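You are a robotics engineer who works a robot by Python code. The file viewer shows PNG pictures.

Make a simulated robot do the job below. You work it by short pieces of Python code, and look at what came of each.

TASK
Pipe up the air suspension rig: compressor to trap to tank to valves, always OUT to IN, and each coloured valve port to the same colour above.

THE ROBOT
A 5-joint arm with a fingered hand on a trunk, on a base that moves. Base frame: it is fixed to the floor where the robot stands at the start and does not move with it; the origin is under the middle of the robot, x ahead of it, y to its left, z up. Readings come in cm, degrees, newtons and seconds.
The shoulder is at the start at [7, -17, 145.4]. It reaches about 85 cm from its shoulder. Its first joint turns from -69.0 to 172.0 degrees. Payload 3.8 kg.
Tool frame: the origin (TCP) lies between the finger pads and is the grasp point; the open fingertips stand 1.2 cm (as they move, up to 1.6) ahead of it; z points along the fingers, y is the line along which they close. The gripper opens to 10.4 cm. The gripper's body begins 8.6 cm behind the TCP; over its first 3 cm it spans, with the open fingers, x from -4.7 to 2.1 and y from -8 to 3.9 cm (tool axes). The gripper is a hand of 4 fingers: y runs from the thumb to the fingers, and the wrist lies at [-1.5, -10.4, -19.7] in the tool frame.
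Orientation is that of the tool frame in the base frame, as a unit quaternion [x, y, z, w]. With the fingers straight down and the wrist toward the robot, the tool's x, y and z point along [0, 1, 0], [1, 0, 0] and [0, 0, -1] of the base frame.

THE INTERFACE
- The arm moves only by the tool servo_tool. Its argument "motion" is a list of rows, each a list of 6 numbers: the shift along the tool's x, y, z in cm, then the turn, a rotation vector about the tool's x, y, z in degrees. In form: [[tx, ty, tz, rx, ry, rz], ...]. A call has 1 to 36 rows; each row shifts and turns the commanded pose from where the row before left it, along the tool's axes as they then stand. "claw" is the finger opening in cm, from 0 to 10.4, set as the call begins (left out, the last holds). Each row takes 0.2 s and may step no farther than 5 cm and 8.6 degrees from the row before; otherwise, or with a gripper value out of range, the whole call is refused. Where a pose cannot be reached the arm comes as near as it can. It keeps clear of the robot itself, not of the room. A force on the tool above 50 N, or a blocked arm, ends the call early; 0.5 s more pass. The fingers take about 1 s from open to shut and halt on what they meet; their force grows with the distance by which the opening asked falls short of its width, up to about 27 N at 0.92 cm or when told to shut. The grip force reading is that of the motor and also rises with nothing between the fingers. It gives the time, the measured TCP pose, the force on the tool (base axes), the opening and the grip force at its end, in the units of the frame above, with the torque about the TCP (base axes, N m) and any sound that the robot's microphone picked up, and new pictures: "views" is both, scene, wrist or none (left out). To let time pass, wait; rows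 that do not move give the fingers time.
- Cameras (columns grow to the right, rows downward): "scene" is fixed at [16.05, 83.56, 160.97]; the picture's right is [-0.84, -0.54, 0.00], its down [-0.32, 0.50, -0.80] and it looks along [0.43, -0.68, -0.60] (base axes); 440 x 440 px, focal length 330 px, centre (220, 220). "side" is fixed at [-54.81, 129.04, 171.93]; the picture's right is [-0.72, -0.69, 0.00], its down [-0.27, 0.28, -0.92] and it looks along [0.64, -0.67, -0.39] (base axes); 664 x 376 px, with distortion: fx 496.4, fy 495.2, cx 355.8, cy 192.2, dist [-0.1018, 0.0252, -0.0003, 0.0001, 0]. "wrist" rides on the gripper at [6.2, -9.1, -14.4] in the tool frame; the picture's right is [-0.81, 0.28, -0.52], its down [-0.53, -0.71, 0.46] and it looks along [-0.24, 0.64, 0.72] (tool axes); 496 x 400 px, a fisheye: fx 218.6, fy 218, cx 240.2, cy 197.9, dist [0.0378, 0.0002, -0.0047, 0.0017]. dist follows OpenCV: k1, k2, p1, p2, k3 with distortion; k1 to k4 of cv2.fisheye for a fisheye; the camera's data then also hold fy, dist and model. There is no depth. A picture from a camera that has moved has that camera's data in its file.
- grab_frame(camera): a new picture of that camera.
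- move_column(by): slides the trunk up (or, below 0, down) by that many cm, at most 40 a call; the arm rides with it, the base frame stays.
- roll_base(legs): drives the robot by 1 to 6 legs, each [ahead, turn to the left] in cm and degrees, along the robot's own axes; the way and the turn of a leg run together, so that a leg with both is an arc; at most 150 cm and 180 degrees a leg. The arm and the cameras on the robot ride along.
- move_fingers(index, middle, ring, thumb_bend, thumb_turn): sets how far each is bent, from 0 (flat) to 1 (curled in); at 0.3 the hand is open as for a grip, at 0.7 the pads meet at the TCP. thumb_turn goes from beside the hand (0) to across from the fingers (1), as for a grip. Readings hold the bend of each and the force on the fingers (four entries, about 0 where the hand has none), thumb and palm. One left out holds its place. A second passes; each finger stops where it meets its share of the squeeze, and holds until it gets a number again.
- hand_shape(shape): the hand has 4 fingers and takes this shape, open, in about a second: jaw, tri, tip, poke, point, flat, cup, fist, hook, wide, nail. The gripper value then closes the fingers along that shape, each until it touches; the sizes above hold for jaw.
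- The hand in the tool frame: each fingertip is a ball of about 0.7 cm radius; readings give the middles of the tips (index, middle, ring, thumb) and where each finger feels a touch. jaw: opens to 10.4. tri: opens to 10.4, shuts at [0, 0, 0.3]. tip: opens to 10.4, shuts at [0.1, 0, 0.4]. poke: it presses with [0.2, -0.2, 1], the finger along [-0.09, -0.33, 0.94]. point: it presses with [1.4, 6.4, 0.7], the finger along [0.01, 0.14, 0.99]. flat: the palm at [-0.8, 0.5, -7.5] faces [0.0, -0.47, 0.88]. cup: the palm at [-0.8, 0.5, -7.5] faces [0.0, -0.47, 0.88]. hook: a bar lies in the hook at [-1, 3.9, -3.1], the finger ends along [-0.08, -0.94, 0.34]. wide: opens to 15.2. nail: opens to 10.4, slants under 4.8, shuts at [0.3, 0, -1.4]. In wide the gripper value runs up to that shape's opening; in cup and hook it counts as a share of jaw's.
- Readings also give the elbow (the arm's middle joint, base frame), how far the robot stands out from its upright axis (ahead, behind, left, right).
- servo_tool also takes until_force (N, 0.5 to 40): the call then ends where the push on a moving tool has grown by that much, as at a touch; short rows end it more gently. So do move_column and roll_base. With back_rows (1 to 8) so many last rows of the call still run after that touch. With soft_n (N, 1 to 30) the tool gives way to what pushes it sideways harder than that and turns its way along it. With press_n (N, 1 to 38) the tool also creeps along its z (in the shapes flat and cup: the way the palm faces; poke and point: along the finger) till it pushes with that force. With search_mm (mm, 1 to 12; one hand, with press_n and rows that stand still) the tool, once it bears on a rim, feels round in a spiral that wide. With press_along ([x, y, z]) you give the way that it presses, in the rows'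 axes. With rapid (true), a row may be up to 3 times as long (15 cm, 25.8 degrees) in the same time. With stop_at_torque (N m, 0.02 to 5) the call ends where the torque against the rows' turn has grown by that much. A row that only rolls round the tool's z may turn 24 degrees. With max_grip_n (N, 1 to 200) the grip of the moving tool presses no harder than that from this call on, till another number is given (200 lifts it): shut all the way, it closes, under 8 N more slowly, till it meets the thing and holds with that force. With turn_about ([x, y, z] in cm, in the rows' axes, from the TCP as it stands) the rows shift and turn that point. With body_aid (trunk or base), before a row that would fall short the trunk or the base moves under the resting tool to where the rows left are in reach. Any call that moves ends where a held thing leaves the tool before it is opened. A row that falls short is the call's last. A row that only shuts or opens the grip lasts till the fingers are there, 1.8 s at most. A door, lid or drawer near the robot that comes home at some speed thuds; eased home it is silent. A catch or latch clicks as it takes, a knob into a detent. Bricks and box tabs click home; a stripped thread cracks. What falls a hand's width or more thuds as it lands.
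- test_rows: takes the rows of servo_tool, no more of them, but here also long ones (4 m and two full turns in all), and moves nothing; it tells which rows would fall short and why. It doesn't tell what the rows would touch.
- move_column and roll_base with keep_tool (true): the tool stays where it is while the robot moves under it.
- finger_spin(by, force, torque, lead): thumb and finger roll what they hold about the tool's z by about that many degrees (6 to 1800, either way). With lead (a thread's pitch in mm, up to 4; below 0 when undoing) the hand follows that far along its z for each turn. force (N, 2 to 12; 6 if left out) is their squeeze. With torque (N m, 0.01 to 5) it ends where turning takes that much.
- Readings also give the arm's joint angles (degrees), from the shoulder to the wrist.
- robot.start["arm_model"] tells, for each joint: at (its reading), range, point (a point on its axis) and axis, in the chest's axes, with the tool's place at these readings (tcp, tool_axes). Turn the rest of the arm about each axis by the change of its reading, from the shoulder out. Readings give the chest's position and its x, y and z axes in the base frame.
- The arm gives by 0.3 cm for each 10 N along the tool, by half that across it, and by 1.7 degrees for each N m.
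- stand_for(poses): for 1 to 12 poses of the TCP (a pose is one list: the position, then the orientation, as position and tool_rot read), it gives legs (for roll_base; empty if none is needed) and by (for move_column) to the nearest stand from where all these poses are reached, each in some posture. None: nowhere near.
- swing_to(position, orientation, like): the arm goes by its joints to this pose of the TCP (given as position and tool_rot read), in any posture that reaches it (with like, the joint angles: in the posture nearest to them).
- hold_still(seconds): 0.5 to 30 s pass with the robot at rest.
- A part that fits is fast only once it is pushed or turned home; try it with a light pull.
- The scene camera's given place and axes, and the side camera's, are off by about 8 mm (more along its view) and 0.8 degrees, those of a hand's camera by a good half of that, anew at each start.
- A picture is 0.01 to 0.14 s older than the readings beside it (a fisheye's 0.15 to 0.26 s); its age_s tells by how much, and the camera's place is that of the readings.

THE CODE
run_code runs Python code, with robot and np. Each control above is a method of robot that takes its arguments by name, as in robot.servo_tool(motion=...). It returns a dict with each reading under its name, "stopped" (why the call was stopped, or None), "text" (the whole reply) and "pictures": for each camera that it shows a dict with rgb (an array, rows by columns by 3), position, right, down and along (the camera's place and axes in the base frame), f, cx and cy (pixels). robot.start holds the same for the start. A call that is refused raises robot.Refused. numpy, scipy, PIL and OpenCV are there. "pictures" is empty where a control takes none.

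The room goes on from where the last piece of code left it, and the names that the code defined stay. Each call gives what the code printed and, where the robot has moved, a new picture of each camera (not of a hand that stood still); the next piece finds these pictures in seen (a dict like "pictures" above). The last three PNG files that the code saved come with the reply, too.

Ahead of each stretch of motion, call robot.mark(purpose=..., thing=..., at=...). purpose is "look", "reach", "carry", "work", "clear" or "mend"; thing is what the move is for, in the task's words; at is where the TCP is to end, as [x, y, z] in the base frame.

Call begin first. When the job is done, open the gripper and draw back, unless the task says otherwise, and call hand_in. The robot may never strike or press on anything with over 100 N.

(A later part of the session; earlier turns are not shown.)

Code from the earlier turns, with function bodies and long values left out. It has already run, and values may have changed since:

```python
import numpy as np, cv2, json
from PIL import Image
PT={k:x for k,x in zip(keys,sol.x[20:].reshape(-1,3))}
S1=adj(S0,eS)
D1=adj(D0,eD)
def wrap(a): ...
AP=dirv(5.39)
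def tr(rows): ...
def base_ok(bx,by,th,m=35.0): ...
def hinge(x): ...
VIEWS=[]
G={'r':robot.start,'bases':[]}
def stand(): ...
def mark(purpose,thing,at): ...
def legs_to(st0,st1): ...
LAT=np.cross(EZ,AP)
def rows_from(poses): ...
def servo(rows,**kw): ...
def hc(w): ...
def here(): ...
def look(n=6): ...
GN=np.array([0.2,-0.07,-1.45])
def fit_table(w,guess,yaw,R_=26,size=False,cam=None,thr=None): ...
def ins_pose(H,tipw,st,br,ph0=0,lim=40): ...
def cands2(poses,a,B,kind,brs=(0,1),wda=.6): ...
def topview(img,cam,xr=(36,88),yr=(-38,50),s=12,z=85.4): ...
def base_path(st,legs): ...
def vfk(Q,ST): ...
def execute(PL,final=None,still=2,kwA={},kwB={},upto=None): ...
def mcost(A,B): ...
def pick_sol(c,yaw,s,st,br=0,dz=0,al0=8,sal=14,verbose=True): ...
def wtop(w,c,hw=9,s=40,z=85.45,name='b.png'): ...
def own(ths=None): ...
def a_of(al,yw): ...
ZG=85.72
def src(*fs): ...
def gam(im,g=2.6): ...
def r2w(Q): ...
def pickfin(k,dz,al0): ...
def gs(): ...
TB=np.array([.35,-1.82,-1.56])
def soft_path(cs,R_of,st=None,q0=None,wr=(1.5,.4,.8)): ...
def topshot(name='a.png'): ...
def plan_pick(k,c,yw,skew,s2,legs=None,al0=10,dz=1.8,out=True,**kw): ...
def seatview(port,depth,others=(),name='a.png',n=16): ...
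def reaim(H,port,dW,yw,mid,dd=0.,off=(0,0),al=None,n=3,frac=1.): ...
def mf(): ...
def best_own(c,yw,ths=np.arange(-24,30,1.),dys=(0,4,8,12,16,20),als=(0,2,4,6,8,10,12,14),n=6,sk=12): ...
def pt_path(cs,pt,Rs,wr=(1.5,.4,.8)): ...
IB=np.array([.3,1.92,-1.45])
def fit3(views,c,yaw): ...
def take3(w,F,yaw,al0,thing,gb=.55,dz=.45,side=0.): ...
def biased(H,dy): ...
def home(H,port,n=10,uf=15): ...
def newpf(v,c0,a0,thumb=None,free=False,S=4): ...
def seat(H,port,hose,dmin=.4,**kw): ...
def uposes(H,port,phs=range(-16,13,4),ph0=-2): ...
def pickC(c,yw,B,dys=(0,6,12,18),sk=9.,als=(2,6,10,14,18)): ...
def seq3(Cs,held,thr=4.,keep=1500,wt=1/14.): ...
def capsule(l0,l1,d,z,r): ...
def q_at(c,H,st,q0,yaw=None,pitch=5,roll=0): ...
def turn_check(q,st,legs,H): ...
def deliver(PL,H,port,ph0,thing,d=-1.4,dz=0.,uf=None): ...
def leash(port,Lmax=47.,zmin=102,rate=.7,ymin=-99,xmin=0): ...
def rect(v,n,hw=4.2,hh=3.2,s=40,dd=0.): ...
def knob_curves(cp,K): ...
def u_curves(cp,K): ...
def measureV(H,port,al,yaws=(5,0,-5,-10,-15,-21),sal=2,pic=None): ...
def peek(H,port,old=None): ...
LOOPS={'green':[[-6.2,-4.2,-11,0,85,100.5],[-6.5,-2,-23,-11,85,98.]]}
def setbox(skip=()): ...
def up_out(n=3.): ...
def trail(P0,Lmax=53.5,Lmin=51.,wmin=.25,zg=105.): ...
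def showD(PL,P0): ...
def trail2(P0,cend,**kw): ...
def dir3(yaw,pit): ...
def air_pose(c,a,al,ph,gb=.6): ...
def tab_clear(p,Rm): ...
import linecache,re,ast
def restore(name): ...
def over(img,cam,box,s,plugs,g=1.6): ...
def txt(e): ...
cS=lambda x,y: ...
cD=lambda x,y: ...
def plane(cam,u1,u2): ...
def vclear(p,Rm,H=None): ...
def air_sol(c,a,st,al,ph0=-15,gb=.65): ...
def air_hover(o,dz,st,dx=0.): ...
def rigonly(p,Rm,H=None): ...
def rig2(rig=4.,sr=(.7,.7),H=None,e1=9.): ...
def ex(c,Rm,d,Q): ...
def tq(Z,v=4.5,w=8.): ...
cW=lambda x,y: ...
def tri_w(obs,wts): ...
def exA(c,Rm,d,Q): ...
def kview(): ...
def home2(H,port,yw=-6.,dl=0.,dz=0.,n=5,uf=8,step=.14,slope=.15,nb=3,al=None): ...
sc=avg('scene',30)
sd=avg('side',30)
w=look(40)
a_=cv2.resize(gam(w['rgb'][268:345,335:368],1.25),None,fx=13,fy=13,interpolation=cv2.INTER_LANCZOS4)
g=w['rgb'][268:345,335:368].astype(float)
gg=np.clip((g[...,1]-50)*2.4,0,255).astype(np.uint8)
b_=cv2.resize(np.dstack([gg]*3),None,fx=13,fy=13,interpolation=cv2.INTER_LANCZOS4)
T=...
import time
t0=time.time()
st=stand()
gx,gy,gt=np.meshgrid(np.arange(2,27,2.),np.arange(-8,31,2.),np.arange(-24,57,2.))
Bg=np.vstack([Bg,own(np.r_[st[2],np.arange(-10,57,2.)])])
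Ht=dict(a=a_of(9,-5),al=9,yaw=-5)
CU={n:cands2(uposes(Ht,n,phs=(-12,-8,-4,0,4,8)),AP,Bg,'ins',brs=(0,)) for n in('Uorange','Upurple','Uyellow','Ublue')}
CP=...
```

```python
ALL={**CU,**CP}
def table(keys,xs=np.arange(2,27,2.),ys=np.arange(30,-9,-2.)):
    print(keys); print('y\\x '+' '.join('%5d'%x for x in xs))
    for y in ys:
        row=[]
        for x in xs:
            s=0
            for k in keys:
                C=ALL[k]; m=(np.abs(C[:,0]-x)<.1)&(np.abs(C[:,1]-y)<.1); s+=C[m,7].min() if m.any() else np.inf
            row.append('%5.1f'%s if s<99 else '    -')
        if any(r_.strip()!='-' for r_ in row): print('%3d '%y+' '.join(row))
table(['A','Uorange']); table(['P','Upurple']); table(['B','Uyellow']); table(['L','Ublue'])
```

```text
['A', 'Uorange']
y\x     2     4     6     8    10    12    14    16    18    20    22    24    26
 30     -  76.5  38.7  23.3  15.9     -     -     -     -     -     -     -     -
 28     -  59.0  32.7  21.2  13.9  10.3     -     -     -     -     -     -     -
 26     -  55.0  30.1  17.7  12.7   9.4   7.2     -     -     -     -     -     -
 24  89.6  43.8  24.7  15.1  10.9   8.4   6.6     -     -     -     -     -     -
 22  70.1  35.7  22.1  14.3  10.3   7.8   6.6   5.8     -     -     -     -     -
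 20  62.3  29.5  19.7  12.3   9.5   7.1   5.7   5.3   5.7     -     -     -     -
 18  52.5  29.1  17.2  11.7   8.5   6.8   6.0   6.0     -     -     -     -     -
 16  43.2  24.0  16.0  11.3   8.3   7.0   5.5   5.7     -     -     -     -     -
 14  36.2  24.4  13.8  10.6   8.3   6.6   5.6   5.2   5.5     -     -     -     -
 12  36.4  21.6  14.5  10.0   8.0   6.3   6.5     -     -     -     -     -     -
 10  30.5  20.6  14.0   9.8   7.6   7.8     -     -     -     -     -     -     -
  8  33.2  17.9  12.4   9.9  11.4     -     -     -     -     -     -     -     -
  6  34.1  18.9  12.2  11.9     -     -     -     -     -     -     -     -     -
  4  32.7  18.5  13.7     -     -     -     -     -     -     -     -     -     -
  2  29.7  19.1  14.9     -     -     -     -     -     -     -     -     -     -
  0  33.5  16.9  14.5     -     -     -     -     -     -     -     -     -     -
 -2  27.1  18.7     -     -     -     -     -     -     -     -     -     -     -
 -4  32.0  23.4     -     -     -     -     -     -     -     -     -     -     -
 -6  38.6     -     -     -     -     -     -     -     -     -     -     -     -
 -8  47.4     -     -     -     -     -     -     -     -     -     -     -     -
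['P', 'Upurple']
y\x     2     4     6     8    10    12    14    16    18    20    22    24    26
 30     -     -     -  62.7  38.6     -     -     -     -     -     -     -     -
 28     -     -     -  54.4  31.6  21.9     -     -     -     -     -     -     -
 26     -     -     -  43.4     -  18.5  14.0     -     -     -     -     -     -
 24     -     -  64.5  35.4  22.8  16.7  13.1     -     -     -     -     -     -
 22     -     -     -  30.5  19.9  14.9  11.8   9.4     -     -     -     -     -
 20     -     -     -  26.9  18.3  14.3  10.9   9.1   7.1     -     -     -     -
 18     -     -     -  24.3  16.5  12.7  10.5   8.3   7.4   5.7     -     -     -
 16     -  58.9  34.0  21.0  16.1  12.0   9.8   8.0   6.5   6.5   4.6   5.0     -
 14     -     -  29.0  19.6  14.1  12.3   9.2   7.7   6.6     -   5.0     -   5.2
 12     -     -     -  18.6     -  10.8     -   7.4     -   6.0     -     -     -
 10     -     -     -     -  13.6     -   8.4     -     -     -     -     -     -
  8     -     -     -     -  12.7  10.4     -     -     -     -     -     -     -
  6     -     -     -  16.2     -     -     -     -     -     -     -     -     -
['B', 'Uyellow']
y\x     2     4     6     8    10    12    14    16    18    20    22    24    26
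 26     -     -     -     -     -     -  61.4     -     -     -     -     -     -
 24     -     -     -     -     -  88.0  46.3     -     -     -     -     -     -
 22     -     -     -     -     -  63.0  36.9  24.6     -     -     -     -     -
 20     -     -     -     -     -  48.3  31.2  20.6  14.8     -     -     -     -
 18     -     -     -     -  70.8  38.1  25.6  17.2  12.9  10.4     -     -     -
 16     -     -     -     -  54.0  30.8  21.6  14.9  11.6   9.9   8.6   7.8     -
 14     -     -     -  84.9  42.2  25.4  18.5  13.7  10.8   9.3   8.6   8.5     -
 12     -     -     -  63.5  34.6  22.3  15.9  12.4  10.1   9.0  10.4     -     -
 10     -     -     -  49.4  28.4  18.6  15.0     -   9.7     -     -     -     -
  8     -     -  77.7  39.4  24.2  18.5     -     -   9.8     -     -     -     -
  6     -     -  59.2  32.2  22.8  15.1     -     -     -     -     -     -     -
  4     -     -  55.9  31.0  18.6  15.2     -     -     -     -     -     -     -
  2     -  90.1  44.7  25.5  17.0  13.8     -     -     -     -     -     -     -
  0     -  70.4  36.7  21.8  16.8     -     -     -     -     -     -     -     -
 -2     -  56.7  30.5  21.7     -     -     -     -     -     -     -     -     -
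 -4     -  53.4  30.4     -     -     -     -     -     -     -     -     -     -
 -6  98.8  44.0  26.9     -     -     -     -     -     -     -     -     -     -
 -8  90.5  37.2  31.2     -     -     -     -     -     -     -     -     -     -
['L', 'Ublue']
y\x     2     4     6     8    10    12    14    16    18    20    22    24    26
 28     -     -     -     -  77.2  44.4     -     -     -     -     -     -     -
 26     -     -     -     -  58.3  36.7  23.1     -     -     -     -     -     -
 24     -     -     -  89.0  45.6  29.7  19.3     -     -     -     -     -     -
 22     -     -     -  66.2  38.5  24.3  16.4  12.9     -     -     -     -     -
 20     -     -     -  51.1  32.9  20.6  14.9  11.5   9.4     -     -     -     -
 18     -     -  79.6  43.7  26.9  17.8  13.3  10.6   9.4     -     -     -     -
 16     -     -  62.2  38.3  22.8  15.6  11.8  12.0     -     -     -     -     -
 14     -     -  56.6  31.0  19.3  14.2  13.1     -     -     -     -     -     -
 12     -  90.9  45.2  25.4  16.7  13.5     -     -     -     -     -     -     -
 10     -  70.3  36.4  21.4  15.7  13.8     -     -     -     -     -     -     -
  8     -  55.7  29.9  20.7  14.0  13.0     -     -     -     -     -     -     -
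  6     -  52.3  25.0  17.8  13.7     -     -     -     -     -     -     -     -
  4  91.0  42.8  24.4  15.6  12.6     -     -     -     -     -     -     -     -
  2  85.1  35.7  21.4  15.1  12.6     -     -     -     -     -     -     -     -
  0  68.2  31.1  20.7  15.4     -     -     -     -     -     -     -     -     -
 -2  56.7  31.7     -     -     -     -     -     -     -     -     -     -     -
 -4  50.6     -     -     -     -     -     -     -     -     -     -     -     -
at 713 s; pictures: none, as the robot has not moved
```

```python
order=['A','Uorange','P','Upurple','B','Uyellow','L','Ublue']
def at_spot(x,y,H_=Ht):
    Bs=np.array([(x,y,t) for t in np.arange(-24,60,1.)]); Bs=Bs[base_ok(*Bs.T,m=33)]
    o={n:cands2(uposes(H_,n,phs=(-12,-8,-4,0,4,8)),AP,Bs,'ins',brs=(0,)) for n in('Uorange','Upurple','Uyellow','Ublue')}
    o.update({k:pickC(np.array(c_),yw,Bs,dys=(-4,0,4,8,12,16),als=(4,6,8,10,12,14),sk=12.) for k,(c_,yw) in dict(A=([52.6,13.7,85.7],90),P=([49.1,-28.2,85.7],-96),B=([47.3,12.5,85.7],105),L=([60.4,16.4,85.7],82)).items()})
    return o
for x,y in((16,16),(17,15),(17,17),(18,14),(18,17)):
    o_=at_spot(x,y); print((x,y),{k:(round(v[:,7].min(),1) if len(v) else None) for k,v in o_.items()})
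    if all(len(v) for v in o_.values()):
        out=seq3([o_[k] for k in order],[k[0]=='U' for k in order],thr=5.,keep=600)
        for k,r_ in zip(order,out): print('  ',k,np.round(r_[2:],1))
```

```text
(16, 16) {'Uorange': np.float64(3.5), 'Upurple': np.float64(5.3), 'Uyellow': np.float64(14.5), 'Ublue': np.float64(8.4), 'A': np.float64(1.4), 'P': np.float64(2.8), 'B': np.float64(0.2), 'L': np.float64(1.2)}
total 66.3
   A [ 28.  146.6  12.   -0.5   0.    1.6 -28.4   7.7  98.6 -31.3  30.1   8. ]
   Uorange [ 27.  146.7   9.    8.    0.    3.7  20.2  32.2  68.5 -92.7 107.9  -1. ]
   P [ -1.  146.    8.   -0.5   0.    3.   17.2  21.2  48.1 -99.6 159.   16. ]
   Upurple [ 29.  145.8   9.    0.    0.    5.6  16.4  39.8  65.  -88.5 107.9  -1.4]
   B [ 29.  145.3  12.   -0.5   0.    1.3 -37.6   7.5 104.9 -28.3  28.6  -4. ]
   Uyellow [ 24.  140.8   9.   -4.    0.   15.9  25.5  47.   49.5 -76.5  95.1  -2.4]
   L [ 25.  141.1  12.   -0.5   0.    2.5 -16.4   6.3 102.9 -47.6  28.9  12. ]
   Ublue [ 24.  143.2   9.    0.    0.    8.8  22.8  41.6  58.5 -83.7  99.4  -1.8]
(17, 15) {'Uorange': np.float64(3.0), 'Upurple': np.float64(4.5), 'Uyellow': np.float64(11.6), 'Ublue': np.float64(7.1), 'A': np.float64(1.4), 'P': np.float64(2.7), 'B': np.float64(0.4), 'L': np.float64(1.5)}
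total 62.6
   A [ 40.  147.1  14.   -0.5   0.    2.  -35.6  15.4  98.  -23.4  42.1  16. ]
   Uorange [ 35.  147.9   9.    0.    0.    3.   10.2  37.6  72.5 -94.8 117.1  -1. ]
   P [ -2.  147.3   6.   -0.5   0.    2.8  17.3  19.8  46.2 -98.1 158.2  16. ]
   Upurple [ 22.  146.5   9.    8.    0.    4.7  22.9  32.8  63.9 -88.  102.   -1.2]
   B [ 35.  144.4  14.   -0.5   0.    0.7 -42.1  10.5 107.2 -25.5  34.5   0. ]
   Uyellow [ 25.  144.2   9.   -4.    0.   13.1  21.9  45.8  48.6 -73.8  98.7  -2.2]
   L [ 26.  146.   14.   -0.5   0.    2.9 -15.9   4.9  92.  -36.5  29.7  12. ]
   Ublue [ 25.  145.9   9.    0.    0.    7.2  19.6  40.7  58.1 -81.5 102.5  -1.6]
(17, 17) {'Uorange': np.float64(3.4), 'Upurple': np.float64(4.9), 'Uyellow': np.float64(13.6), 'Ublue': np.float64(7.9), 'A': np.float64(1.2), 'P': np.float64(2.6), 'B': np.float64(0.3), 'L': np.float64(1.2)}
total 63.0
   A [ 36.  146.8  14.   -0.5   0.    1.2 -35.2  15.1  98.5 -24.4  41.7  12. ]
   Uorange [ 37.  148.    9.   -4.    0.    3.5   6.9  40.5  71.7 -93.9 119.2  -1.1]
   P [  0.  147.2  10.   -0.5   0.    2.9  15.8  22.2  45.9 -96.  160.6  16. ]
   Upurple [ 25.  147.8   9.    4.    0.    4.9  19.3  36.3  61.7 -84.5 104.7  -1.3]
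   B [ 26.  145.   10.   -0.5   0.    1.6 -38.1   5.9 106.4 -29.7  23.6  -4. ]
   Uyellow [ 26.  141.8   9.   -8.    0.   15.2  19.   49.2  51.6 -75.5  99.7  -2.3]
   L [ 26.  142.8  12.   -0.5   0.    2.1 -18.6   7.9 100.7 -43.4  31.1  12. ]
   Ublue [ 26.  143.6   9.   -4.    0.    8.7  16.9  44.3  61.5 -83.8 103.3  -1.8]
(18, 14) {'Uorange': np.float64(2.8), 'Upurple': np.float64(3.9), 'Uyellow': np.float64(9.7), 'Ublue': np.float64(5.9), 'A': np.float64(2.2), 'P': np.float64(2.6), 'B': np.float64(0.6), 'L': np.float64(2.0)}
total 60.1
   A [ 39.  147.9  14.   -0.5   0.    2.2 -34.3  12.2  96.4 -22.9  38.1  16. ]
   Uorange [ 35.  147.3   9.    0.    0.    2.9   8.8  37.2  76.7 -97.8 118.   -0.9]
   P [  -4.   147.1    6.    -0.5    0.     2.7   17.3   18.    48.  -100.4  161.1   12. ]
   Upurple [ 26.  147.1   9.    4.    0.    3.9  16.3  35.6  69.1 -90.1 107.5  -1.1]
   B [ 39.  147.6  14.   -0.5   0.    0.9 -41.3   9.6  99.4 -18.6  33.5   4. ]
   Uyellow [ 30.  147.4   9.   -8.    0.   11.4  13.   47.3  48.5 -71.2 107.3  -2. ]
   L [ 33.  147.5  14.   -0.5   0.    2.7 -19.5   9.1  90.6 -32.   35.7  16. ]
   Ublue [ 33.  148.    9.   -8.    0.    6.7   7.   45.3  61.1 -81.8 114.2  -1.5]
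(18, 17) {'Uorange': np.float64(3.0), 'Upurple': np.float64(4.4), 'Uyellow': np.float64(11.8), 'Ublue': np.float64(7.0), 'A': np.float64(1.2), 'P': np.float64(2.3), 'B': np.float64(0.3), 'L': np.float64(1.2)}
total 61.1
   A [ 35.  145.3  14.   -0.5   0.    1.2 -37.1  14.6 103.  -26.8  40.6  12. ]
   Uorange [ 36.  147.2   9.   -4.    0.    3.4   5.7  40.4  75.8 -96.4 119.2  -1.1]
   P [ -2.  147.2   8.   -0.5   0.    2.6  15.8  21.4  47.2 -97.1 158.4  16. ]
   Upurple [ 20.  146.8   9.    8.    0.    4.6  22.6  32.6  64.1 -86.8 100.5  -1.2]
   B [ 30.  143.2  10.   -0.5   0.    0.8 -42.9   9.1 111.3 -29.9  26.8   0. ]
   Uyellow [ 23.  143.9   9.   -4.    0.   12.8  22.3  45.8  48.7 -72.9  96.9  -2.1]
   L [ 23.  144.6  12.   -0.5   0.    3.  -17.6   4.3  96.6 -40.1  25.7  12. ]
   Ublue [ 22.  144.1   9.    0.    0.    7.2  20.2  40.7  61.7 -83.7  99.8  -1.6]
at 713 s; pictures: none, as the robot has not moved
```

```python
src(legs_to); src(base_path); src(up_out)
st=stand()
for th in(30,34): print(th,legs_to(st,np.array([18,15,th,147.])))
```

```text
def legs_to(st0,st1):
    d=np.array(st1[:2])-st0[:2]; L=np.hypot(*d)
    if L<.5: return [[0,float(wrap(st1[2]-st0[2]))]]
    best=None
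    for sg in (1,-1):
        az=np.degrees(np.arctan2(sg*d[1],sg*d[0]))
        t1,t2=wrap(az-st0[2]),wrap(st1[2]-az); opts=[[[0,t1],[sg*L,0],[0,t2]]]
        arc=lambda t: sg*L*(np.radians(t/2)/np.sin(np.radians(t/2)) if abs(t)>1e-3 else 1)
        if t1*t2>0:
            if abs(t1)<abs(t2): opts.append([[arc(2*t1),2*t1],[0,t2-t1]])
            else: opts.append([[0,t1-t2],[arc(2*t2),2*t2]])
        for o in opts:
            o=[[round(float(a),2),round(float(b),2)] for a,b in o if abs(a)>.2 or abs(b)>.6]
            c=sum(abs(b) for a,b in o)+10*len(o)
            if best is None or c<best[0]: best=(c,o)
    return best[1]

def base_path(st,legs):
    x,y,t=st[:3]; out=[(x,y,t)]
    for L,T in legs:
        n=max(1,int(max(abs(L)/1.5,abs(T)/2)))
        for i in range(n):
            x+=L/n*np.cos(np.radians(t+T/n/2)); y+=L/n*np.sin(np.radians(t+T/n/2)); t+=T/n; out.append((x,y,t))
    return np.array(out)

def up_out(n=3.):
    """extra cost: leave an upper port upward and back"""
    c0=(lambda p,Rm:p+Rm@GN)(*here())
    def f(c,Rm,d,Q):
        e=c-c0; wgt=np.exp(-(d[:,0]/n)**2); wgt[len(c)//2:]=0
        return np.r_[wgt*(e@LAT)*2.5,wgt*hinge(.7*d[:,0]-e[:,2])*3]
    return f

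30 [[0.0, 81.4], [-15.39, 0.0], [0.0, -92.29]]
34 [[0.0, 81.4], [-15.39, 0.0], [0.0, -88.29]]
at 713 s; pictures: none, as the robot has not moved
```

```python
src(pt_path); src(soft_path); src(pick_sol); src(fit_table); print(IB,TB,ZG)
for th in(28,31,34,37):
    s2=np.array([18,15,th,147.]); row=[]
    for yw in(94,98,102,106):
        try:
            o=pick_sol(np.array([52.6,13.7,85.7]),yw,1,s2,al0=10); row.append((yw,o['q'].round().astype(int).tolist()))
        except Exception as e: row.append((yw,None))
    x=ins_pose(Ht,PT['Uorange']+.4*AP,s2,0,0); print('==',th,row,round(x[2],1))
```

```text
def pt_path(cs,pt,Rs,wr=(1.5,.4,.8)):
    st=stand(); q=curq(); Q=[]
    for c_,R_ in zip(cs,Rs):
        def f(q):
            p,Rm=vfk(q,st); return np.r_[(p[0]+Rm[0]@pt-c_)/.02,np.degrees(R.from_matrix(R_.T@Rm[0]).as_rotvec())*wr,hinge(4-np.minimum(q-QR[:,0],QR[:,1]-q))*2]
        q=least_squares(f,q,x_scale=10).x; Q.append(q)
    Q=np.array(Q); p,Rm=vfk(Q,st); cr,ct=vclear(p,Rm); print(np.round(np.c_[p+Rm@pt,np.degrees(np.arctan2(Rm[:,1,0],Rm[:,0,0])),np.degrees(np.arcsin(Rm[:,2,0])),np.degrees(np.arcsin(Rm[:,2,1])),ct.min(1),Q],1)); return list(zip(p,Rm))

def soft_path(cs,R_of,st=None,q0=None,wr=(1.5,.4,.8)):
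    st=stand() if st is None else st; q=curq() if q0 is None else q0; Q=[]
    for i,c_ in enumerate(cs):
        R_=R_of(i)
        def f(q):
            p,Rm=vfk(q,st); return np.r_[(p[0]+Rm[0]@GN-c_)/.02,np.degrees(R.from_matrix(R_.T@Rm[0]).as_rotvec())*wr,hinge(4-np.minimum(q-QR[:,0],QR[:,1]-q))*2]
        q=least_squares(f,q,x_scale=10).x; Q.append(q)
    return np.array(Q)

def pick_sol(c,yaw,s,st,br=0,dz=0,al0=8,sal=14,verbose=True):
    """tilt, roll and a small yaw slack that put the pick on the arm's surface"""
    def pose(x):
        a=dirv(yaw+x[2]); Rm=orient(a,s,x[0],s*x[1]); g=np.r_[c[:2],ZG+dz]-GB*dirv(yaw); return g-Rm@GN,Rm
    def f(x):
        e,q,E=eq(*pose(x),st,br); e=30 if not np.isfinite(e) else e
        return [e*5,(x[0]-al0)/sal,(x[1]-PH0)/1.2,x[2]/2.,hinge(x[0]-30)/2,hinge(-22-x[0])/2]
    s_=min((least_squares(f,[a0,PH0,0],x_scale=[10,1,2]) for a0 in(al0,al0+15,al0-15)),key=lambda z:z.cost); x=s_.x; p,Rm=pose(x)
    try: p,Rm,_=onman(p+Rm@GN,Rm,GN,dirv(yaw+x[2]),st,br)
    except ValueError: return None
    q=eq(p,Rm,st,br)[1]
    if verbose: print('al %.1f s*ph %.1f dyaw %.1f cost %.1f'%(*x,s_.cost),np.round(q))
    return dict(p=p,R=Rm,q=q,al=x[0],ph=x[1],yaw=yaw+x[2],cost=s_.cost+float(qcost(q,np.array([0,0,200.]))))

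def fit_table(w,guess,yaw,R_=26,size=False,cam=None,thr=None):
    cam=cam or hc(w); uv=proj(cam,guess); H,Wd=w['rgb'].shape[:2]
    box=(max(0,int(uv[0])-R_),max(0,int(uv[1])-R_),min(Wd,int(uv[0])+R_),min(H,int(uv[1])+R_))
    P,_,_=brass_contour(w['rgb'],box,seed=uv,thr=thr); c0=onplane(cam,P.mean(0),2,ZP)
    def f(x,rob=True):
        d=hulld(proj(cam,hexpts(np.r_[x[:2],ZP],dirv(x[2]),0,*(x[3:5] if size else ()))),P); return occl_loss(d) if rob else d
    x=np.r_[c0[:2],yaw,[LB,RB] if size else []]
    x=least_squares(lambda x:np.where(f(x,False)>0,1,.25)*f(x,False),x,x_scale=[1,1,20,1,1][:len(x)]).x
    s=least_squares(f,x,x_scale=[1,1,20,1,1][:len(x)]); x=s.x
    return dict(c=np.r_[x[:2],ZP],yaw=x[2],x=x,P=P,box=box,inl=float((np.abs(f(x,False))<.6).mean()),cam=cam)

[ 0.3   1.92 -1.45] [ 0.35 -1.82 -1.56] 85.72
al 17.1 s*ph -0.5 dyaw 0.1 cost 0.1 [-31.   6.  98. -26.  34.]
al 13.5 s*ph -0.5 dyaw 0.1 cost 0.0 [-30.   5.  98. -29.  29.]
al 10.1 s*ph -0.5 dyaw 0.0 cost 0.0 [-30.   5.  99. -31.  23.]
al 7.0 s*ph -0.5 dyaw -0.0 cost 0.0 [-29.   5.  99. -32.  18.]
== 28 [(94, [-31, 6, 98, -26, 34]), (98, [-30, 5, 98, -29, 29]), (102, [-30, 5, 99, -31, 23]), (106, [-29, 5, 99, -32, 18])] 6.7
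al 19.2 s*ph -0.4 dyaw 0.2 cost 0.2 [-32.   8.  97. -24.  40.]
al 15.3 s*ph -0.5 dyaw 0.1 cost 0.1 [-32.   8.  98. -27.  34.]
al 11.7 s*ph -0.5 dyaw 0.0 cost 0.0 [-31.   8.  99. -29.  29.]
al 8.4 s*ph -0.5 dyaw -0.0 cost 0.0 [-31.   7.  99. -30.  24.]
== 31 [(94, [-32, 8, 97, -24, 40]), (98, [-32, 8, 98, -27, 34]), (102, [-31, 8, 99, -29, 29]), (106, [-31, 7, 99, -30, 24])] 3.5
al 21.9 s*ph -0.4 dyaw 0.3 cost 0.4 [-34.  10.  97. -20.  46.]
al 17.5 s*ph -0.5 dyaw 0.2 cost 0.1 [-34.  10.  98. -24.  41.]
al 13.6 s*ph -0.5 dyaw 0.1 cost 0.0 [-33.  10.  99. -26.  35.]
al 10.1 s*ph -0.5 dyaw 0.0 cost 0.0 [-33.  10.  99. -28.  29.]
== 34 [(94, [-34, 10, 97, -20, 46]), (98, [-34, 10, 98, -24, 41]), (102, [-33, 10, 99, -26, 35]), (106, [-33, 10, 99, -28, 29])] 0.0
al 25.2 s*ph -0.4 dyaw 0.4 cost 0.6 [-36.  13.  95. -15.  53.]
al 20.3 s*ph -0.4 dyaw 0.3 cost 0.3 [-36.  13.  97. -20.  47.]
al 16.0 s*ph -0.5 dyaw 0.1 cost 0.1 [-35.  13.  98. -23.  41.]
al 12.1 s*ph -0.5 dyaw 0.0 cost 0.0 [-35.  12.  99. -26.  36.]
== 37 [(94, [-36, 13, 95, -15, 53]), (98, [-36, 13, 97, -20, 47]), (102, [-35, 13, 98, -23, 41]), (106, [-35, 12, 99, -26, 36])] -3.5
at 713 s; pictures: none, as the robot has not moved
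```

```python
st=stand(); s2=np.array([17,16,30,146.])
for yw in(96,100,104):
    for c_ in([52.6,13.7,85.7],[50,12.3,85.7],[45.5,12.3,85.7]): o=pick_sol(np.array(c_),yw,1,s2,al0=10)
print(ins_pose(Ht,PT['Uorange']+.4*AP,s2,0,0)[2])
def shuffle(st0,st1,back,T1=0.):
    x,y,t=base_path(st0,[[-back,T1]])[-1]; d=np.array(st1[:2])-[x,y]; az=np.degrees(np.arctan2(d[1],d[0]))
    return [[-back,T1],[0,round(float(wrap(az-t)),2)],[round(float(np.hypot(*d)),2),0],[0,round(float(wrap(st1[2]-az)),2)]]
for b in(10,13,15): print(shuffle(st,s2,b),base_path(st,[[-b,0]])[-1].round(1))
LOOPS['red']=[[-10,3,-10,0,97.5,100.6],[-10,1,-25,-10,85,99.5]]; setbox()
```

```text
al 15.5 s*ph -0.5 dyaw 0.1 cost 0.1 [-32.   9. 100. -29.  37.]
al 16.4 s*ph -0.5 dyaw 0.1 cost 0.1 [-36.  10. 102. -25.  38.]
al 18.4 s*ph -0.5 dyaw 0.2 cost 0.2 [-42.   7. 103. -20.  36.]
al 11.8 s*ph -0.5 dyaw 0.0 cost 0.0 [-31.   9. 101. -31.  31.]
al 12.6 s*ph -0.5 dyaw 0.0 cost 0.0 [-36.   9. 102. -28.  32.]
al 14.6 s*ph -0.5 dyaw 0.1 cost 0.1 [-41.   6. 104. -22.  31.]
al 8.5 s*ph -0.5 dyaw -0.0 cost 0.0 [-31.   9. 101. -33.  26.]
al 9.2 s*ph -0.5 dyaw -0.0 cost 0.0 [-35.   9. 103. -30.  27.]
al 11.1 s*ph -0.5 dyaw 0.0 cost 0.0 [-41.   6. 104. -25.  25.]
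3.7482430729419054
[[-10, 0.0], [0, -61.17], [15.76, 0], [0, 50.28]] [ 2.2 21.5 40.9]
[[-13, 0.0], [0, -52.48], [17.4, 0], [0, 41.59]] [-0.  19.5 40.9]
[[-15, 0.0], [0, -47.61], [18.69, 0], [0, 36.72]] [-1.6 18.2 40.9]
at 713 s; pictures: none, as the robot has not moved
```

```python
legs=shuffle(st,s2,14.); print(legs,base_path(st,legs)[-1].round(2),base_ok(*base_path(st,legs).T,m=33).all())
uo=up_out(3.); r2=rig2(5.)
PL=plan_pick('4L',np.array([50.,11.8,85.71]),90,12,s2,legs=legs,al0=11,dz=2.0,tab=7,rig=4,extra=lambda *a:np.r_[uo(*a),r2(*a)])
p,Rm=vfk(PL['A'],st); print(rigonly(p,Rm).min(1).round(1)); print((p+Rm@GN).round(1))
Bp=base_path(st,legs); S=np.c_[Bp,np.full(len(Bp),146.)]; p,Rm=vfk(np.tile(PL['A'][-1],(len(S),1)),S); cr,ct=vclear(p,Rm); print(np.round(np.c_[p+Rm@GN,cr.min(1),ct.min(1)][::5],1))
```

```text
[[-14.0, 0.0], [0, -49.96], [18.03, 0], [0, 39.07]] [17. 16. 30.] True
al 10.7 s*ph -0.5 dyaw -0.0 cost 0.0 [-36.  10. 103. -28.  30.]
cost 99 legs [[-14.0, 0.0], [0, -49.96], [18.03, 0], [0, 39.07]] qt [-11.  30. 122. -87.  55.]
[[  76.4   10.3  101.5    1.5   15.6  -26.7  -83.    10.1   40.8   76.3 -100.9  111.9]
 [  72.6   16.2  102.     6.    16.2  -95.6  -88.4    4.5   38.1   91.6 -102.8   95.6]
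 [  68.8   21.6  102.4   10.9   16.6 -156.8  -86.9   -1.6   35.3  104.8  -98.6   79.3]
 [  64.4   26.6  103.4   14.    17.6 -153.7  -87.8   -7.8   32.1  116.7  -91.2   63.2]
 [  62.1   29.   104.2   16.4   18.4 -131.9  -89.7  -10.9   30.3  122.2  -86.8   55.3]
 [  50.8   10.3  104.2    8.7   18.4 -142.3  -89.7  -10.9   30.3  122.2  -86.8   55.3]
 [  40.1  -13.7  104.2   18.3   18.4 -171.4  -89.7  -10.9   30.3  122.2  -86.8   55.3]
 [  48.4  -23.   104.2   17.9   18.4  178.1  -89.7  -10.9   30.3  122.2  -86.8   55.3]
 [  64.7   -5.5  104.2    3.9   18.4 -157.2  -89.7  -10.9   30.3  122.2  -86.8   55.3]
 [  68.5    7.   104.2    4.    18.4 -142.8  -89.7  -10.9   30.3  122.2  -86.8   55.3]
 [  63.9   10.4  100.7    3.9   15.    99.   -88.   -18.7   24.1  123.5  -73.4   43.5]
 [  58.7   12.2   96.9    4.7   11.2   98.8  -85.7  -26.6   18.   122.   -60.    34.3]
 [  53.7   12.6   92.7    4.     6.9  100.1  -83.   -33.6   12.9  117.3  -46.3   28.9]]
column moves (by, rig, table) [(np.float64(0.0), np.float64(16.4), np.float64(18.4)), (np.float64(0.0), np.float64(4.0), np.float64(18.4))]
[ 2.8  4.9  5.9  7.   9.1 10.9 12.2 14.  16.4]
[[ 78.6   6.8 100.8]
 [ 76.4  10.3 101.5]
 [ 74.5  13.3 101.9]
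 [ 72.6  16.2 102. ]
 [ 70.7  18.9 102.2]
 [ 68.8  21.6 102.4]
 [ 66.7  24.1 102.8]
 [ 64.4  26.6 103.4]
 [ 62.1  29.  104.2]]
[[ 62.1  29.  104.2  16.4  18.4]
 [ 56.2  23.9 104.2  16.5  18.4]
 [ 51.5  17.9 104.2  13.2  18.4]
 [ 50.5   8.5 104.2   7.8  18.4]
 [ 47.7  -0.6 104.2   9.   18.4]
 [ 43.4  -9.1 104.2  13.4  18.4]
 [ 37.7 -16.6 104.2  22.   18.6]
 [ 36.5 -21.1 104.2  24.5  18.9]
 [ 44.  -22.3 104.2  20.6  18.4]
 [ 51.4 -23.4 104.2  16.4  18.4]
 [ 57.9 -16.7 104.2   8.5  18.4]
 [ 63.   -8.9 104.2   4.   18.4]
 [ 66.7  -0.2 104.2   3.9  18.4]]
at 713 s; pictures: none, as the robot has not moved
```

```python
uo=up_out(6.)
PL=plan_pick('4L',np.array([50.,11.8,85.71]),90,12,s2,legs=legs,al0=11,dz=2.0,tab=7,rig=4.5,extra=lambda *a:np.r_[uo(*a),r2(*a),hinge(a[0][:,0]-62)*np.clip(a[2][:,0]/14-1,0,1)*.7])
p,Rm=vfk(PL['A'],st); print(rigonly(p,Rm).min(1).round(1)); print((p+Rm@GN).round(1))
S=np.c_[Bp,np.full(len(Bp),146.)]; p,Rm=vfk(np.tile(PL['A'][-1],(len(S),1)),S); cr,ct=vclear(p,Rm); print(cr.min(),np.round(np.c_[p+Rm@GN,cr.min(1),ct.min(1)][::8],1))
```

```text
al 10.7 s*ph -0.5 dyaw -0.0 cost 0.0 [-36.  10. 103. -28.  30.]
cost 385 legs [[-14.0, 0.0], [0, -49.96], [18.03, 0], [0, 39.07]] qt [   4.   28.  105. -102.  165.]
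[[  77.2    7.   102.5    1.3   16.5  -27.   -76.4   10.1   43.    73.7 -101.5  123. ]
 [  75.9   11.   105.5    4.9   19.7  -11.9  -69.9    7.6   42.2   86.3 -108.2  132.8]
 [  74.3   16.8  105.6    7.8   19.8    6.9  -61.     6.    37.8   95.3 -107.8  145. ]
 [  72.2   22.5  104.8   11.    18.8   17.3  -51.1    4.4   32.   101.7 -104.9  158.3]
 [  71.1   25.9  104.7   11.6   18.2   21.9  -45.3    3.9   28.5  104.6 -102.1  164.7]
 [  59.1    5.7  104.7    3.9   18.2   11.5  -45.3    3.9   28.5  104.6 -102.1  164.7]
 [  45.2  -21.8  104.7   17.7   18.2  -17.7  -45.3    3.9   28.5  104.6 -102.1  164.7]
 [  51.9  -31.8  104.7   16.6   18.2  -28.1  -45.3    3.9   28.5  104.6 -102.1  164.7]
 [  71.6  -12.1  104.7    5.7   18.2   -3.4  -45.3    3.9   28.5  104.6 -102.1  164.7]
 [  76.8    2.3  104.7    2.8   18.2   11.   -45.3    3.9   28.5  104.6 -102.1  164.7]
 [  72.3   16.3   97.3    4.     8.9   40.3  -22.3   -8.6   13.2  103.4  -60.   159.1]
 [  61.3   17.7   95.7    4.3    7.6   64.2  -26.9  -25.6    9.2  111.3  -43.6  122.1]
 [  51.6   13.7   92.     4.5    6.1   88.2  -53.   -38.2   10.7  114.   -37.2   75.5]]
column moves (by, rig, table) [(np.float64(0.0), np.float64(11.6), np.float64(18.2)), (np.float64(0.0), np.float64(2.8), np.float64(18.2))]
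[ 2.8  4.1  5.2  6.5  7.5  9.4 10.5 11.  11.6]
[[ 78.6   6.8 100.8]
 [ 77.2   7.  102.5]
 [ 76.4   8.3 104.3]
 [ 75.9  11.  105.5]
 [ 75.2  14.  105.8]
 [ 74.3  16.8 105.6]
 [ 73.3  19.5 105.2]
 [ 72.2  22.5 104.8]
 [ 71.1  25.9 104.7]]
2.801283596449502 [[ 71.1  25.9 104.7  11.6  18.2]
 [ 61.7  17.8 104.7   9.5  18.2]
 [ 58.    1.4 104.7   4.1  18.2]
 [ 50.6 -14.8 104.7  10.   18.2]
 [ 38.8 -28.1 104.7  21.3  19. ]
 [ 47.4 -31.1 104.7  17.7  18.2]
 [ 59.8 -28.  104.7  17.   18.2]
 [ 70.5 -14.  104.7   7.   18.2]
 [ 76.8   2.4 104.7   2.8  18.2]]
at 713 s; pictures: none, as the robot has not moved
```

```python
def rise_out(n=2.2):
    c0=(lambda p,Rm:p+Rm@GN)(*here())
    def f(c,Rm,d,Q):
        e=c[:3]-c0; h=np.hypot(e[:,0],e[:,1]); return np.r_[hinge(np.minimum(n,2.5*np.abs(e@LAT)+.3*h)-e[:,2])*4,(e[0]@LAT)*3]
    return f
ro=rise_out()
PL=plan_pick('4L',np.array([50.,11.8,85.71]),90,12,s2,legs=legs,al0=11,dz=2.0,tab=7,rig=4.,qt0=np.array([-16,30,125,-82,55.]),extra=lambda *a:np.r_[ro(*a),r2(*a)])
p,Rm=vfk(PL['A'],st); print(rigonly(p,Rm).min(1).round(1)); print((p+Rm@GN).round(1))
S=np.c_[Bp,np.full(len(Bp),146.)]; p,Rm=vfk(np.tile(PL['A'][-1],(len(S),1)),S); cr,ct=vclear(p,Rm); print(cr.min(),np.round(np.c_[p+Rm@GN,cr.min(1),ct.min(1)][::8],1))
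```

```text
al 10.7 s*ph -0.5 dyaw -0.0 cost 0.0 [-36.  10. 103. -28.  30.]
cost 101 legs [[-14.0, 0.0], [0, -49.96], [18.03, 0], [0, 39.07]] qt [-13.  33. 122. -85.  55.]
[[  77.4    7.1  102.1    0.9   16.   -36.1  -80.3    8.7   43.6   74.4  -98.1  112.4]
 [  74.5   11.3  103.1    3.5   17.   -70.   -83.1    2.1   43.3   89.2  -99.8   96.4]
 [  70.5   17.6  103.1    8.4   17.2  -96.1  -84.    -4.    40.4  103.3  -96.1   79.6]
 [  65.5   24.3  103.6   13.6   17.8  -90.6  -85.7   -9.9   36.   116.3  -89.2   63. ]
 [  62.6   27.5  104.3   16.1   18.5  -59.9  -87.   -12.9   33.2  122.4  -84.8   54.9]
 [  51.1    8.7  104.3    7.8   18.5  -70.4  -87.   -12.9   33.2  122.4  -84.8   54.9]
 [  39.6  -15.2  104.3   19.3   18.6  -99.5  -87.   -12.9   33.2  122.4  -84.8   54.9]
 [  47.6  -24.3  104.3   19.5   18.5 -109.9  -87.   -12.9   33.2  122.4  -84.8   54.9]
 [  64.6   -7.1  104.3    4.    18.5  -85.2  -87.   -12.9   33.2  122.4  -84.8   54.9]
 [  68.8    5.5  104.3    4.    18.5  -70.8  -87.   -12.9   33.2  122.4  -84.8   54.9]
 [  64.1    9.9  101.1    4.    15.3   40.3  -88.3  -19.9   25.8  124.   -71.4   42.9]
 [  58.9   12.1   97.2    4.6   11.4   82.5  -85.8  -27.2   18.7  122.3  -58.4   33.5]
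 [  53.7   12.5   92.7    4.     6.9   96.3  -83.1  -33.8   13.   117.3  -45.5   28.5]]
column moves (by, rig, table) [(np.float64(0.0), np.float64(16.1), np.float64(18.5)), (np.float64(0.0), np.float64(4.0), np.float64(18.5))]
[ 2.8  4.2  5.   5.3  6.2  9.  11.7 13.6 16.1]
[[ 78.6   6.8 100.8]
 [ 77.4   7.1 102.1]
 [ 76.1   8.8 102.9]
 [ 74.5  11.3 103.1]
 [ 72.7  14.4 103.1]
 [ 70.5  17.6 103.1]
 [ 68.1  21.  103.2]
 [ 65.5  24.3 103.6]
 [ 62.6  27.5 104.3]]
3.9491679932841217 [[ 62.6  27.5 104.3  16.1  18.4]
 [ 53.2  19.3 104.3  14.4  18.4]
 [ 50.2   5.  104.3   7.   18.4]
 [ 44.1  -9.  104.3  12.7  18.4]
 [ 34.2 -20.7 104.3  25.2  19.7]
 [ 43.2 -23.6 104.3  21.6  18.5]
 [ 54.8 -21.  104.3  13.2  18.4]
 [ 63.7  -8.8 104.3   4.   18.4]
 [ 68.8   5.5 104.3   4.   18.4]]
at 713 s; pictures: none, as the robot has not moved
```

```python
thing='free end of the orange-port hose'; dest='the upper orange port'
mark('reach',thing,[50.1,11.2,86.3]); execute(PL,pickfin('4L',2.0,11),kwA=dict(claw=2.3),kwB=dict(claw=2.3))
w=look(16); wtop(w,np.array([52,9,0]),hw=12,s=40,z=85.7,name='b.png')
Image.fromarray(cv2.resize(gam(w['rgb'][170:270,190:300],1.3),None,fx=8,fy=8,interpolation=cv2.INTER_CUBIC)).save('a.png'); topshot('c.png')
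```

```text
rows 18 clear [ 2.85 14.85] every row is in reach
al 10.8 s*ph -0.5 dyaw -0.0 cost 0.0 [-36.  10. 102. -28.  30.]
rows 13 clear [8.87 1.96] every row is in reach
t 726.2 stop None p [50.1  11.33 86.19] F [-0.3, -0.5, 0.4] T [0.01, -0.04, 0.0] w 2.34 gf 0.0 q [-37.5  10.5 107.3 -31.1  31. ] st [ 17.24  15.93  29.89 146.01] fkerr [-0.12 -0.01  0.06] [-0.08  0.04 -0.01]
   > mean force: [0.0, -0.26, -0.34]
   > joints allow a turn about the tool's z of: [0.0, 0.0]
ff [0.0, 0.0, 0.0, 0.1, 0.0, 0.0] tips [[0.09, 1.87, -1.38], [-0.97, -0.38, -4.74], [-2.51, -0.66, -5.55], [0.19, -2.01, -1.51]] bend [0.71, 0.93, 0.95, 0.5, 1.0]
Traceback (most recent call last):
  File "code402", line 3, in <module>
    w=look(16); wtop(w,np.array([52,9,0]),hw=12,s=40,z=85.7,name='b.png')
  File "code31", line 20, in look
    w=avg('wrist',n); G['r']['st']=stand(); w=camfused(w,G['r']); VIEWS.append((w,G['r'])); return w
                                              ~~~~~~~~^^^^^^^^^^
  File "code31", line 12, in camfused
    pc=np.array(w['position'])-Rt@CP; pt=(P+pf+pc)/3
                               ~~^~~
ValueError: matmul: Input operand 1 does not have enough dimensions (has 0, gufunc core with signature (n?,k),(k,m?)->(n?,m?) requires 1)
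at 726 s; pictures: scene, wrist, side
```

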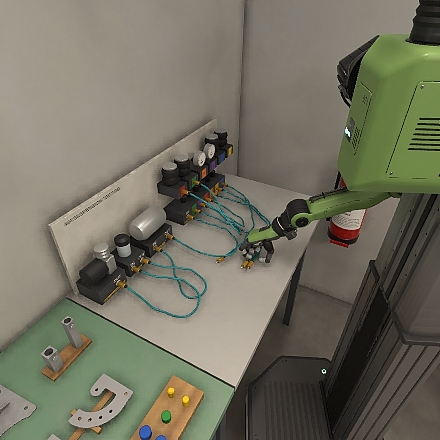

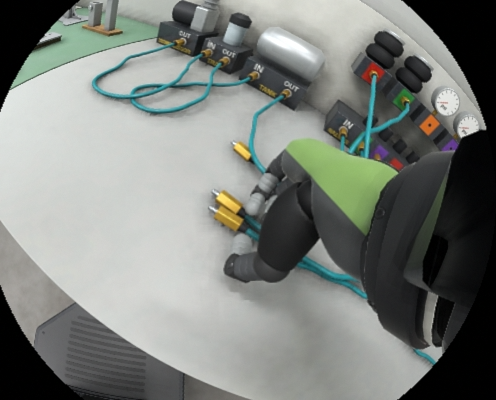

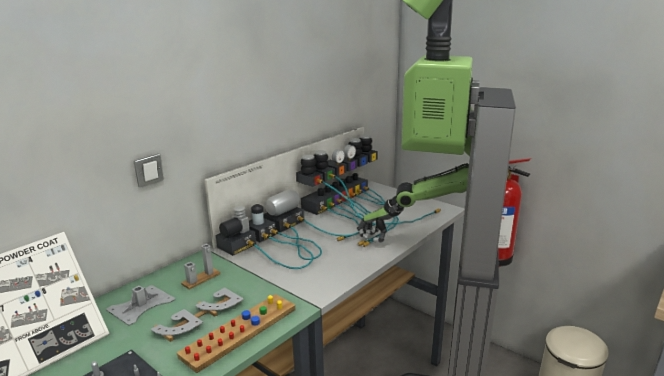

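```python
import types,dis
used={}
def gnames(co):
    s={i.argval for i in dis.get_instructions(co) if i.opname=='LOAD_GLOBAL'}
    for c_ in co.co_consts:
        if isinstance(c_,types.CodeType): s|=gnames(c_)
    return s
for n_,f_ in list(globals().items()):
    if isinstance(f_,types.FunctionType) and f_.__code__.co_filename.startswith('code'):
        for g_ in gnames(f_.__code__): used.setdefault(g_,[]).append(n_)
asg={}
for k_,v_ in linecache.cache.items():
    if k_.startswith('code') and len(v_)>2:
        t_=''.join(v_[2])
        try: co=compile(t_,'x','exec')
        except Exception: continue
        for i_ in dis.get_instructions(co):
            if i_.opname=='STORE_NAME': asg.setdefault(i_.argval,set()).add(int(re.sub(r'\D','',k_)))
for n_,ks in asg.items():
    if n_ in used and max(ks)>=324 and min(ks)<324: print(n_,sorted(ks)[:3],max(ks),used[n_][:6])
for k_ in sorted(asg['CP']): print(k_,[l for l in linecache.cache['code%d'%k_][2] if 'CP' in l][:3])
```

```text
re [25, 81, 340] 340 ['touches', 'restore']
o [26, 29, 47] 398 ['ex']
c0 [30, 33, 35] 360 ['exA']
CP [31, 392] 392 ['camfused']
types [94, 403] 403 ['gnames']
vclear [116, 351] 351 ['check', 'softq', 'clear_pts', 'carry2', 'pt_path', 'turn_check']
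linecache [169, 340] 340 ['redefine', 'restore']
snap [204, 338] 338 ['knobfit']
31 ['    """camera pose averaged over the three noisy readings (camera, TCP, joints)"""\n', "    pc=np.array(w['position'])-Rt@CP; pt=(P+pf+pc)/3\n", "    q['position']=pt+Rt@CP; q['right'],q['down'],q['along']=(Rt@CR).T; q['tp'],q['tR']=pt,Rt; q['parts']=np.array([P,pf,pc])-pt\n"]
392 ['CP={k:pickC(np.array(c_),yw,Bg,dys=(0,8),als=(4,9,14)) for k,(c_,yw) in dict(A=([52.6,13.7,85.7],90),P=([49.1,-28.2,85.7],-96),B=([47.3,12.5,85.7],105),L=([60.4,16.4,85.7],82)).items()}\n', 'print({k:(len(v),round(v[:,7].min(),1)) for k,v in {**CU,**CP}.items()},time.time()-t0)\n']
at 726 s; pictures: none, as the robot has not moved
```

```python
v_=VIEWS[-1][0]; CP=v_['tR'].T@(np.array(v_['position'])-v_['tp']); v_=VIEWS[-20][0]; print(CP,v_['tR'].T@(np.array(v_['position'])-v_['tp']))
w=look(16); wtop(w,np.array([52,9,0]),hw=12,s=40,z=85.7,name='b.png')
Image.fromarray(cv2.resize(gam(w['rgb'][170:270,190:300],1.3),None,fx=8,fy=8,interpolation=cv2.INTER_CUBIC)).save('a.png'); sc=topshot('c.png')
```

```text
[  6.14  -9.09 -14.46] [  6.14  -9.09 -14.46]
[(60.36, 16.61, 3.0), (51.75, 13.54, 9.2), (34.79, -21.23, 9.2)]
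at 726 s; pictures: b.png, a.png, c.png
```

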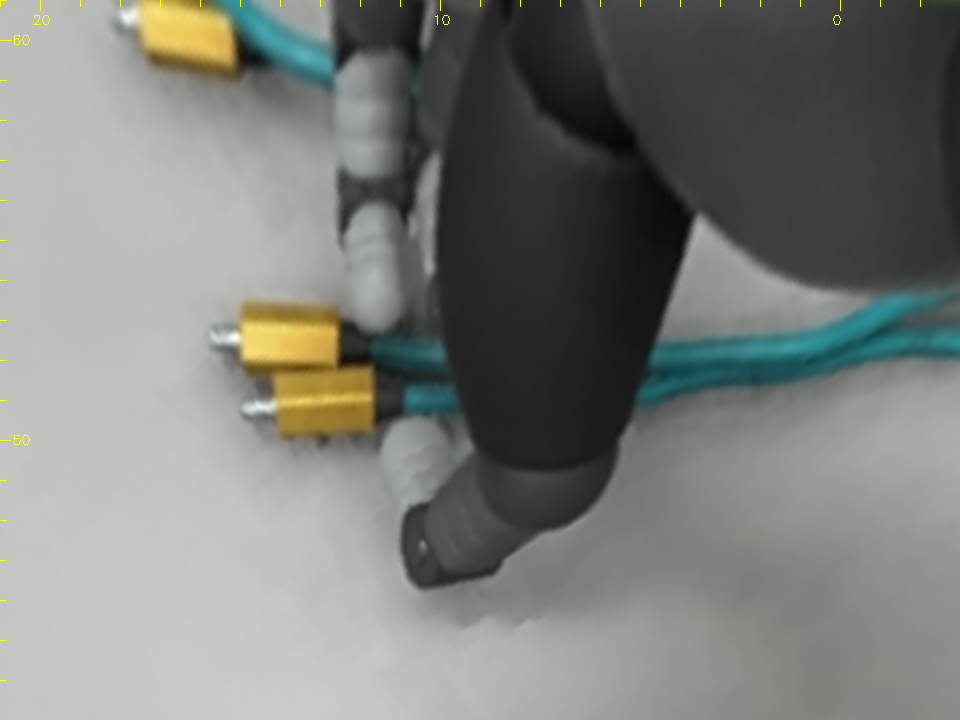

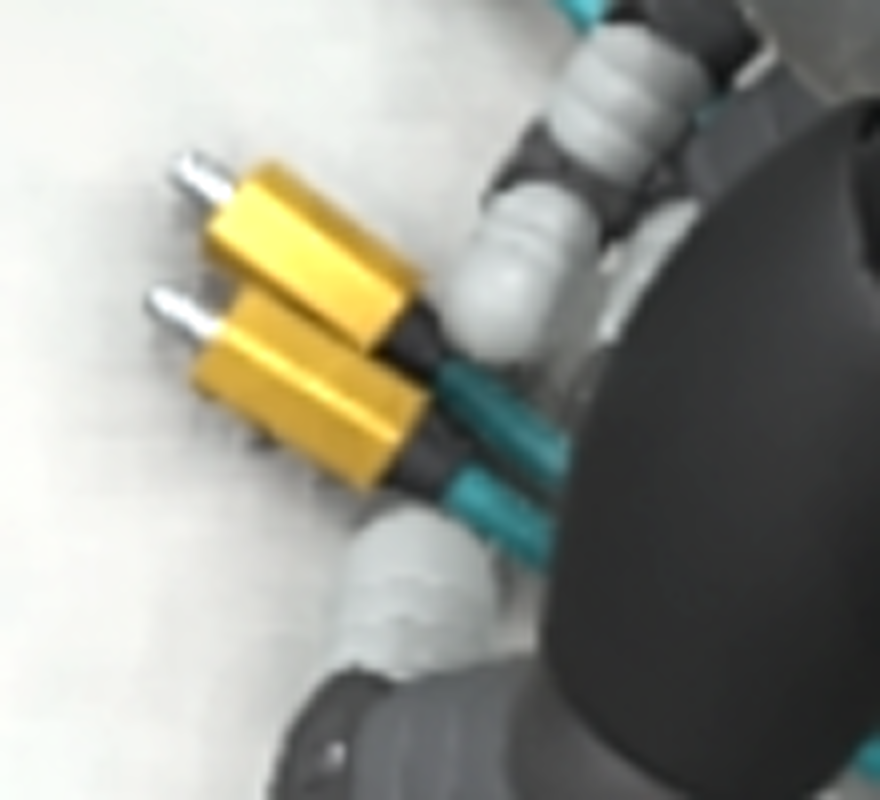

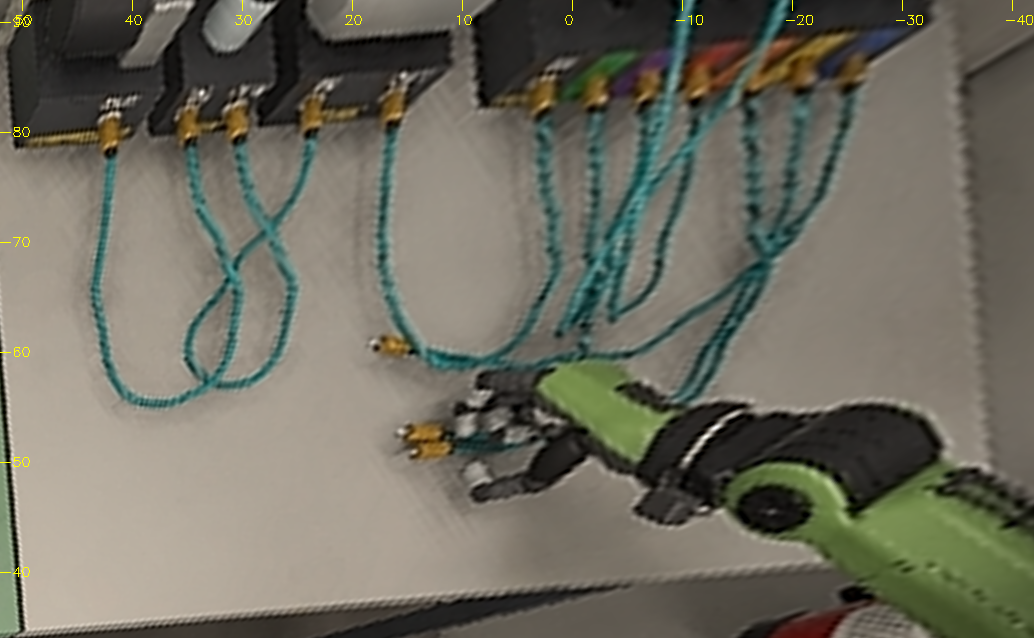

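```python
p0,R0=here(); IT=np.array([.18,1.88,-1.4]); off=(p0+R0@IT)-(w['tp']+w['tR']@IT); off[2]=0; print(p0+R0@IT,off)
cs=[np.array(c_)+off for c_ in([51.97,11.85,87.1],[51.95,11.9,86.68],[51.6,11.9,86.58],[51.1,11.88,86.52],[50.5,11.85,86.48],[49.85,11.8,86.45],[49.2,11.72,86.42],[48.55,11.62,86.4],[48.0,11.52,86.4],[47.75,11.47,86.4])]
ps=pt_path(cs,IT,[R0]*len(cs))
mark('work','push the yellow-port hose end clear of the orange one',ps[-1][0])
print(tr(rows_from([(p0,R0)]+ps)))
servo(rows_from([(p0,R0)]+ps),until_force=9); gs(); print(G['r']['stopped'],(lambda p,Rm:p+Rm@IT)(*here()))
w=look(8); wtop(w,np.array([50,11,0]),hw=11,s=36,z=85.7,name='b.png')
```

```text
[52.   11.63 87.59] [-0.    0.01  0.  ]
[[ 52.   11.9  87.1 102.   11.1   0.6   1.4 -37.1   9.9 106.2 -30.5  30.4]
 [ 51.9  11.9  86.7 102.   11.1   0.6   0.9 -36.7   9.6 105.2 -29.8  30.1]
 [ 51.6  11.9  86.6 102.   11.2   0.6   0.8 -37.1   9.3 105.1 -29.2  30. ]
 [ 51.1  11.9  86.5 102.1  11.5   0.6   0.8 -37.7   9.  105.2 -28.6  29.8]
 [ 50.5  11.9  86.5 102.1  11.7   0.6   0.8 -38.5   8.7 105.3 -27.8  29.6]
 [ 49.8  11.8  86.4 102.2  11.9   0.6   0.7 -39.4   8.3 105.4 -27.   29.3]
 [ 49.2  11.7  86.4 102.2  12.2   0.6   0.7 -40.2   8.  105.5 -26.2  29.1]
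 [ 48.5  11.6  86.4 102.3  12.4   0.6   0.7 -41.1   7.7 105.6 -25.4  28.9]
 [ 48.   11.5  86.4 102.3  12.5   0.6   0.7 -41.9   7.4 105.8 -24.7  28.8]
 [ 47.7  11.5  86.4 102.3  12.6   0.6   0.7 -42.2   7.3 105.8 -24.3  28.7]]
every row is in reach
t 728.9 w 2.26 gf 0.1 touch None None F [-0.6  0.1 -1.3] tips [0.19, 1.92, -1.33] [0.17, -1.97, -1.52]
None [47.8  11.39 86.31]
at 729 s; pictures: scene, wrist, side, b.png
```

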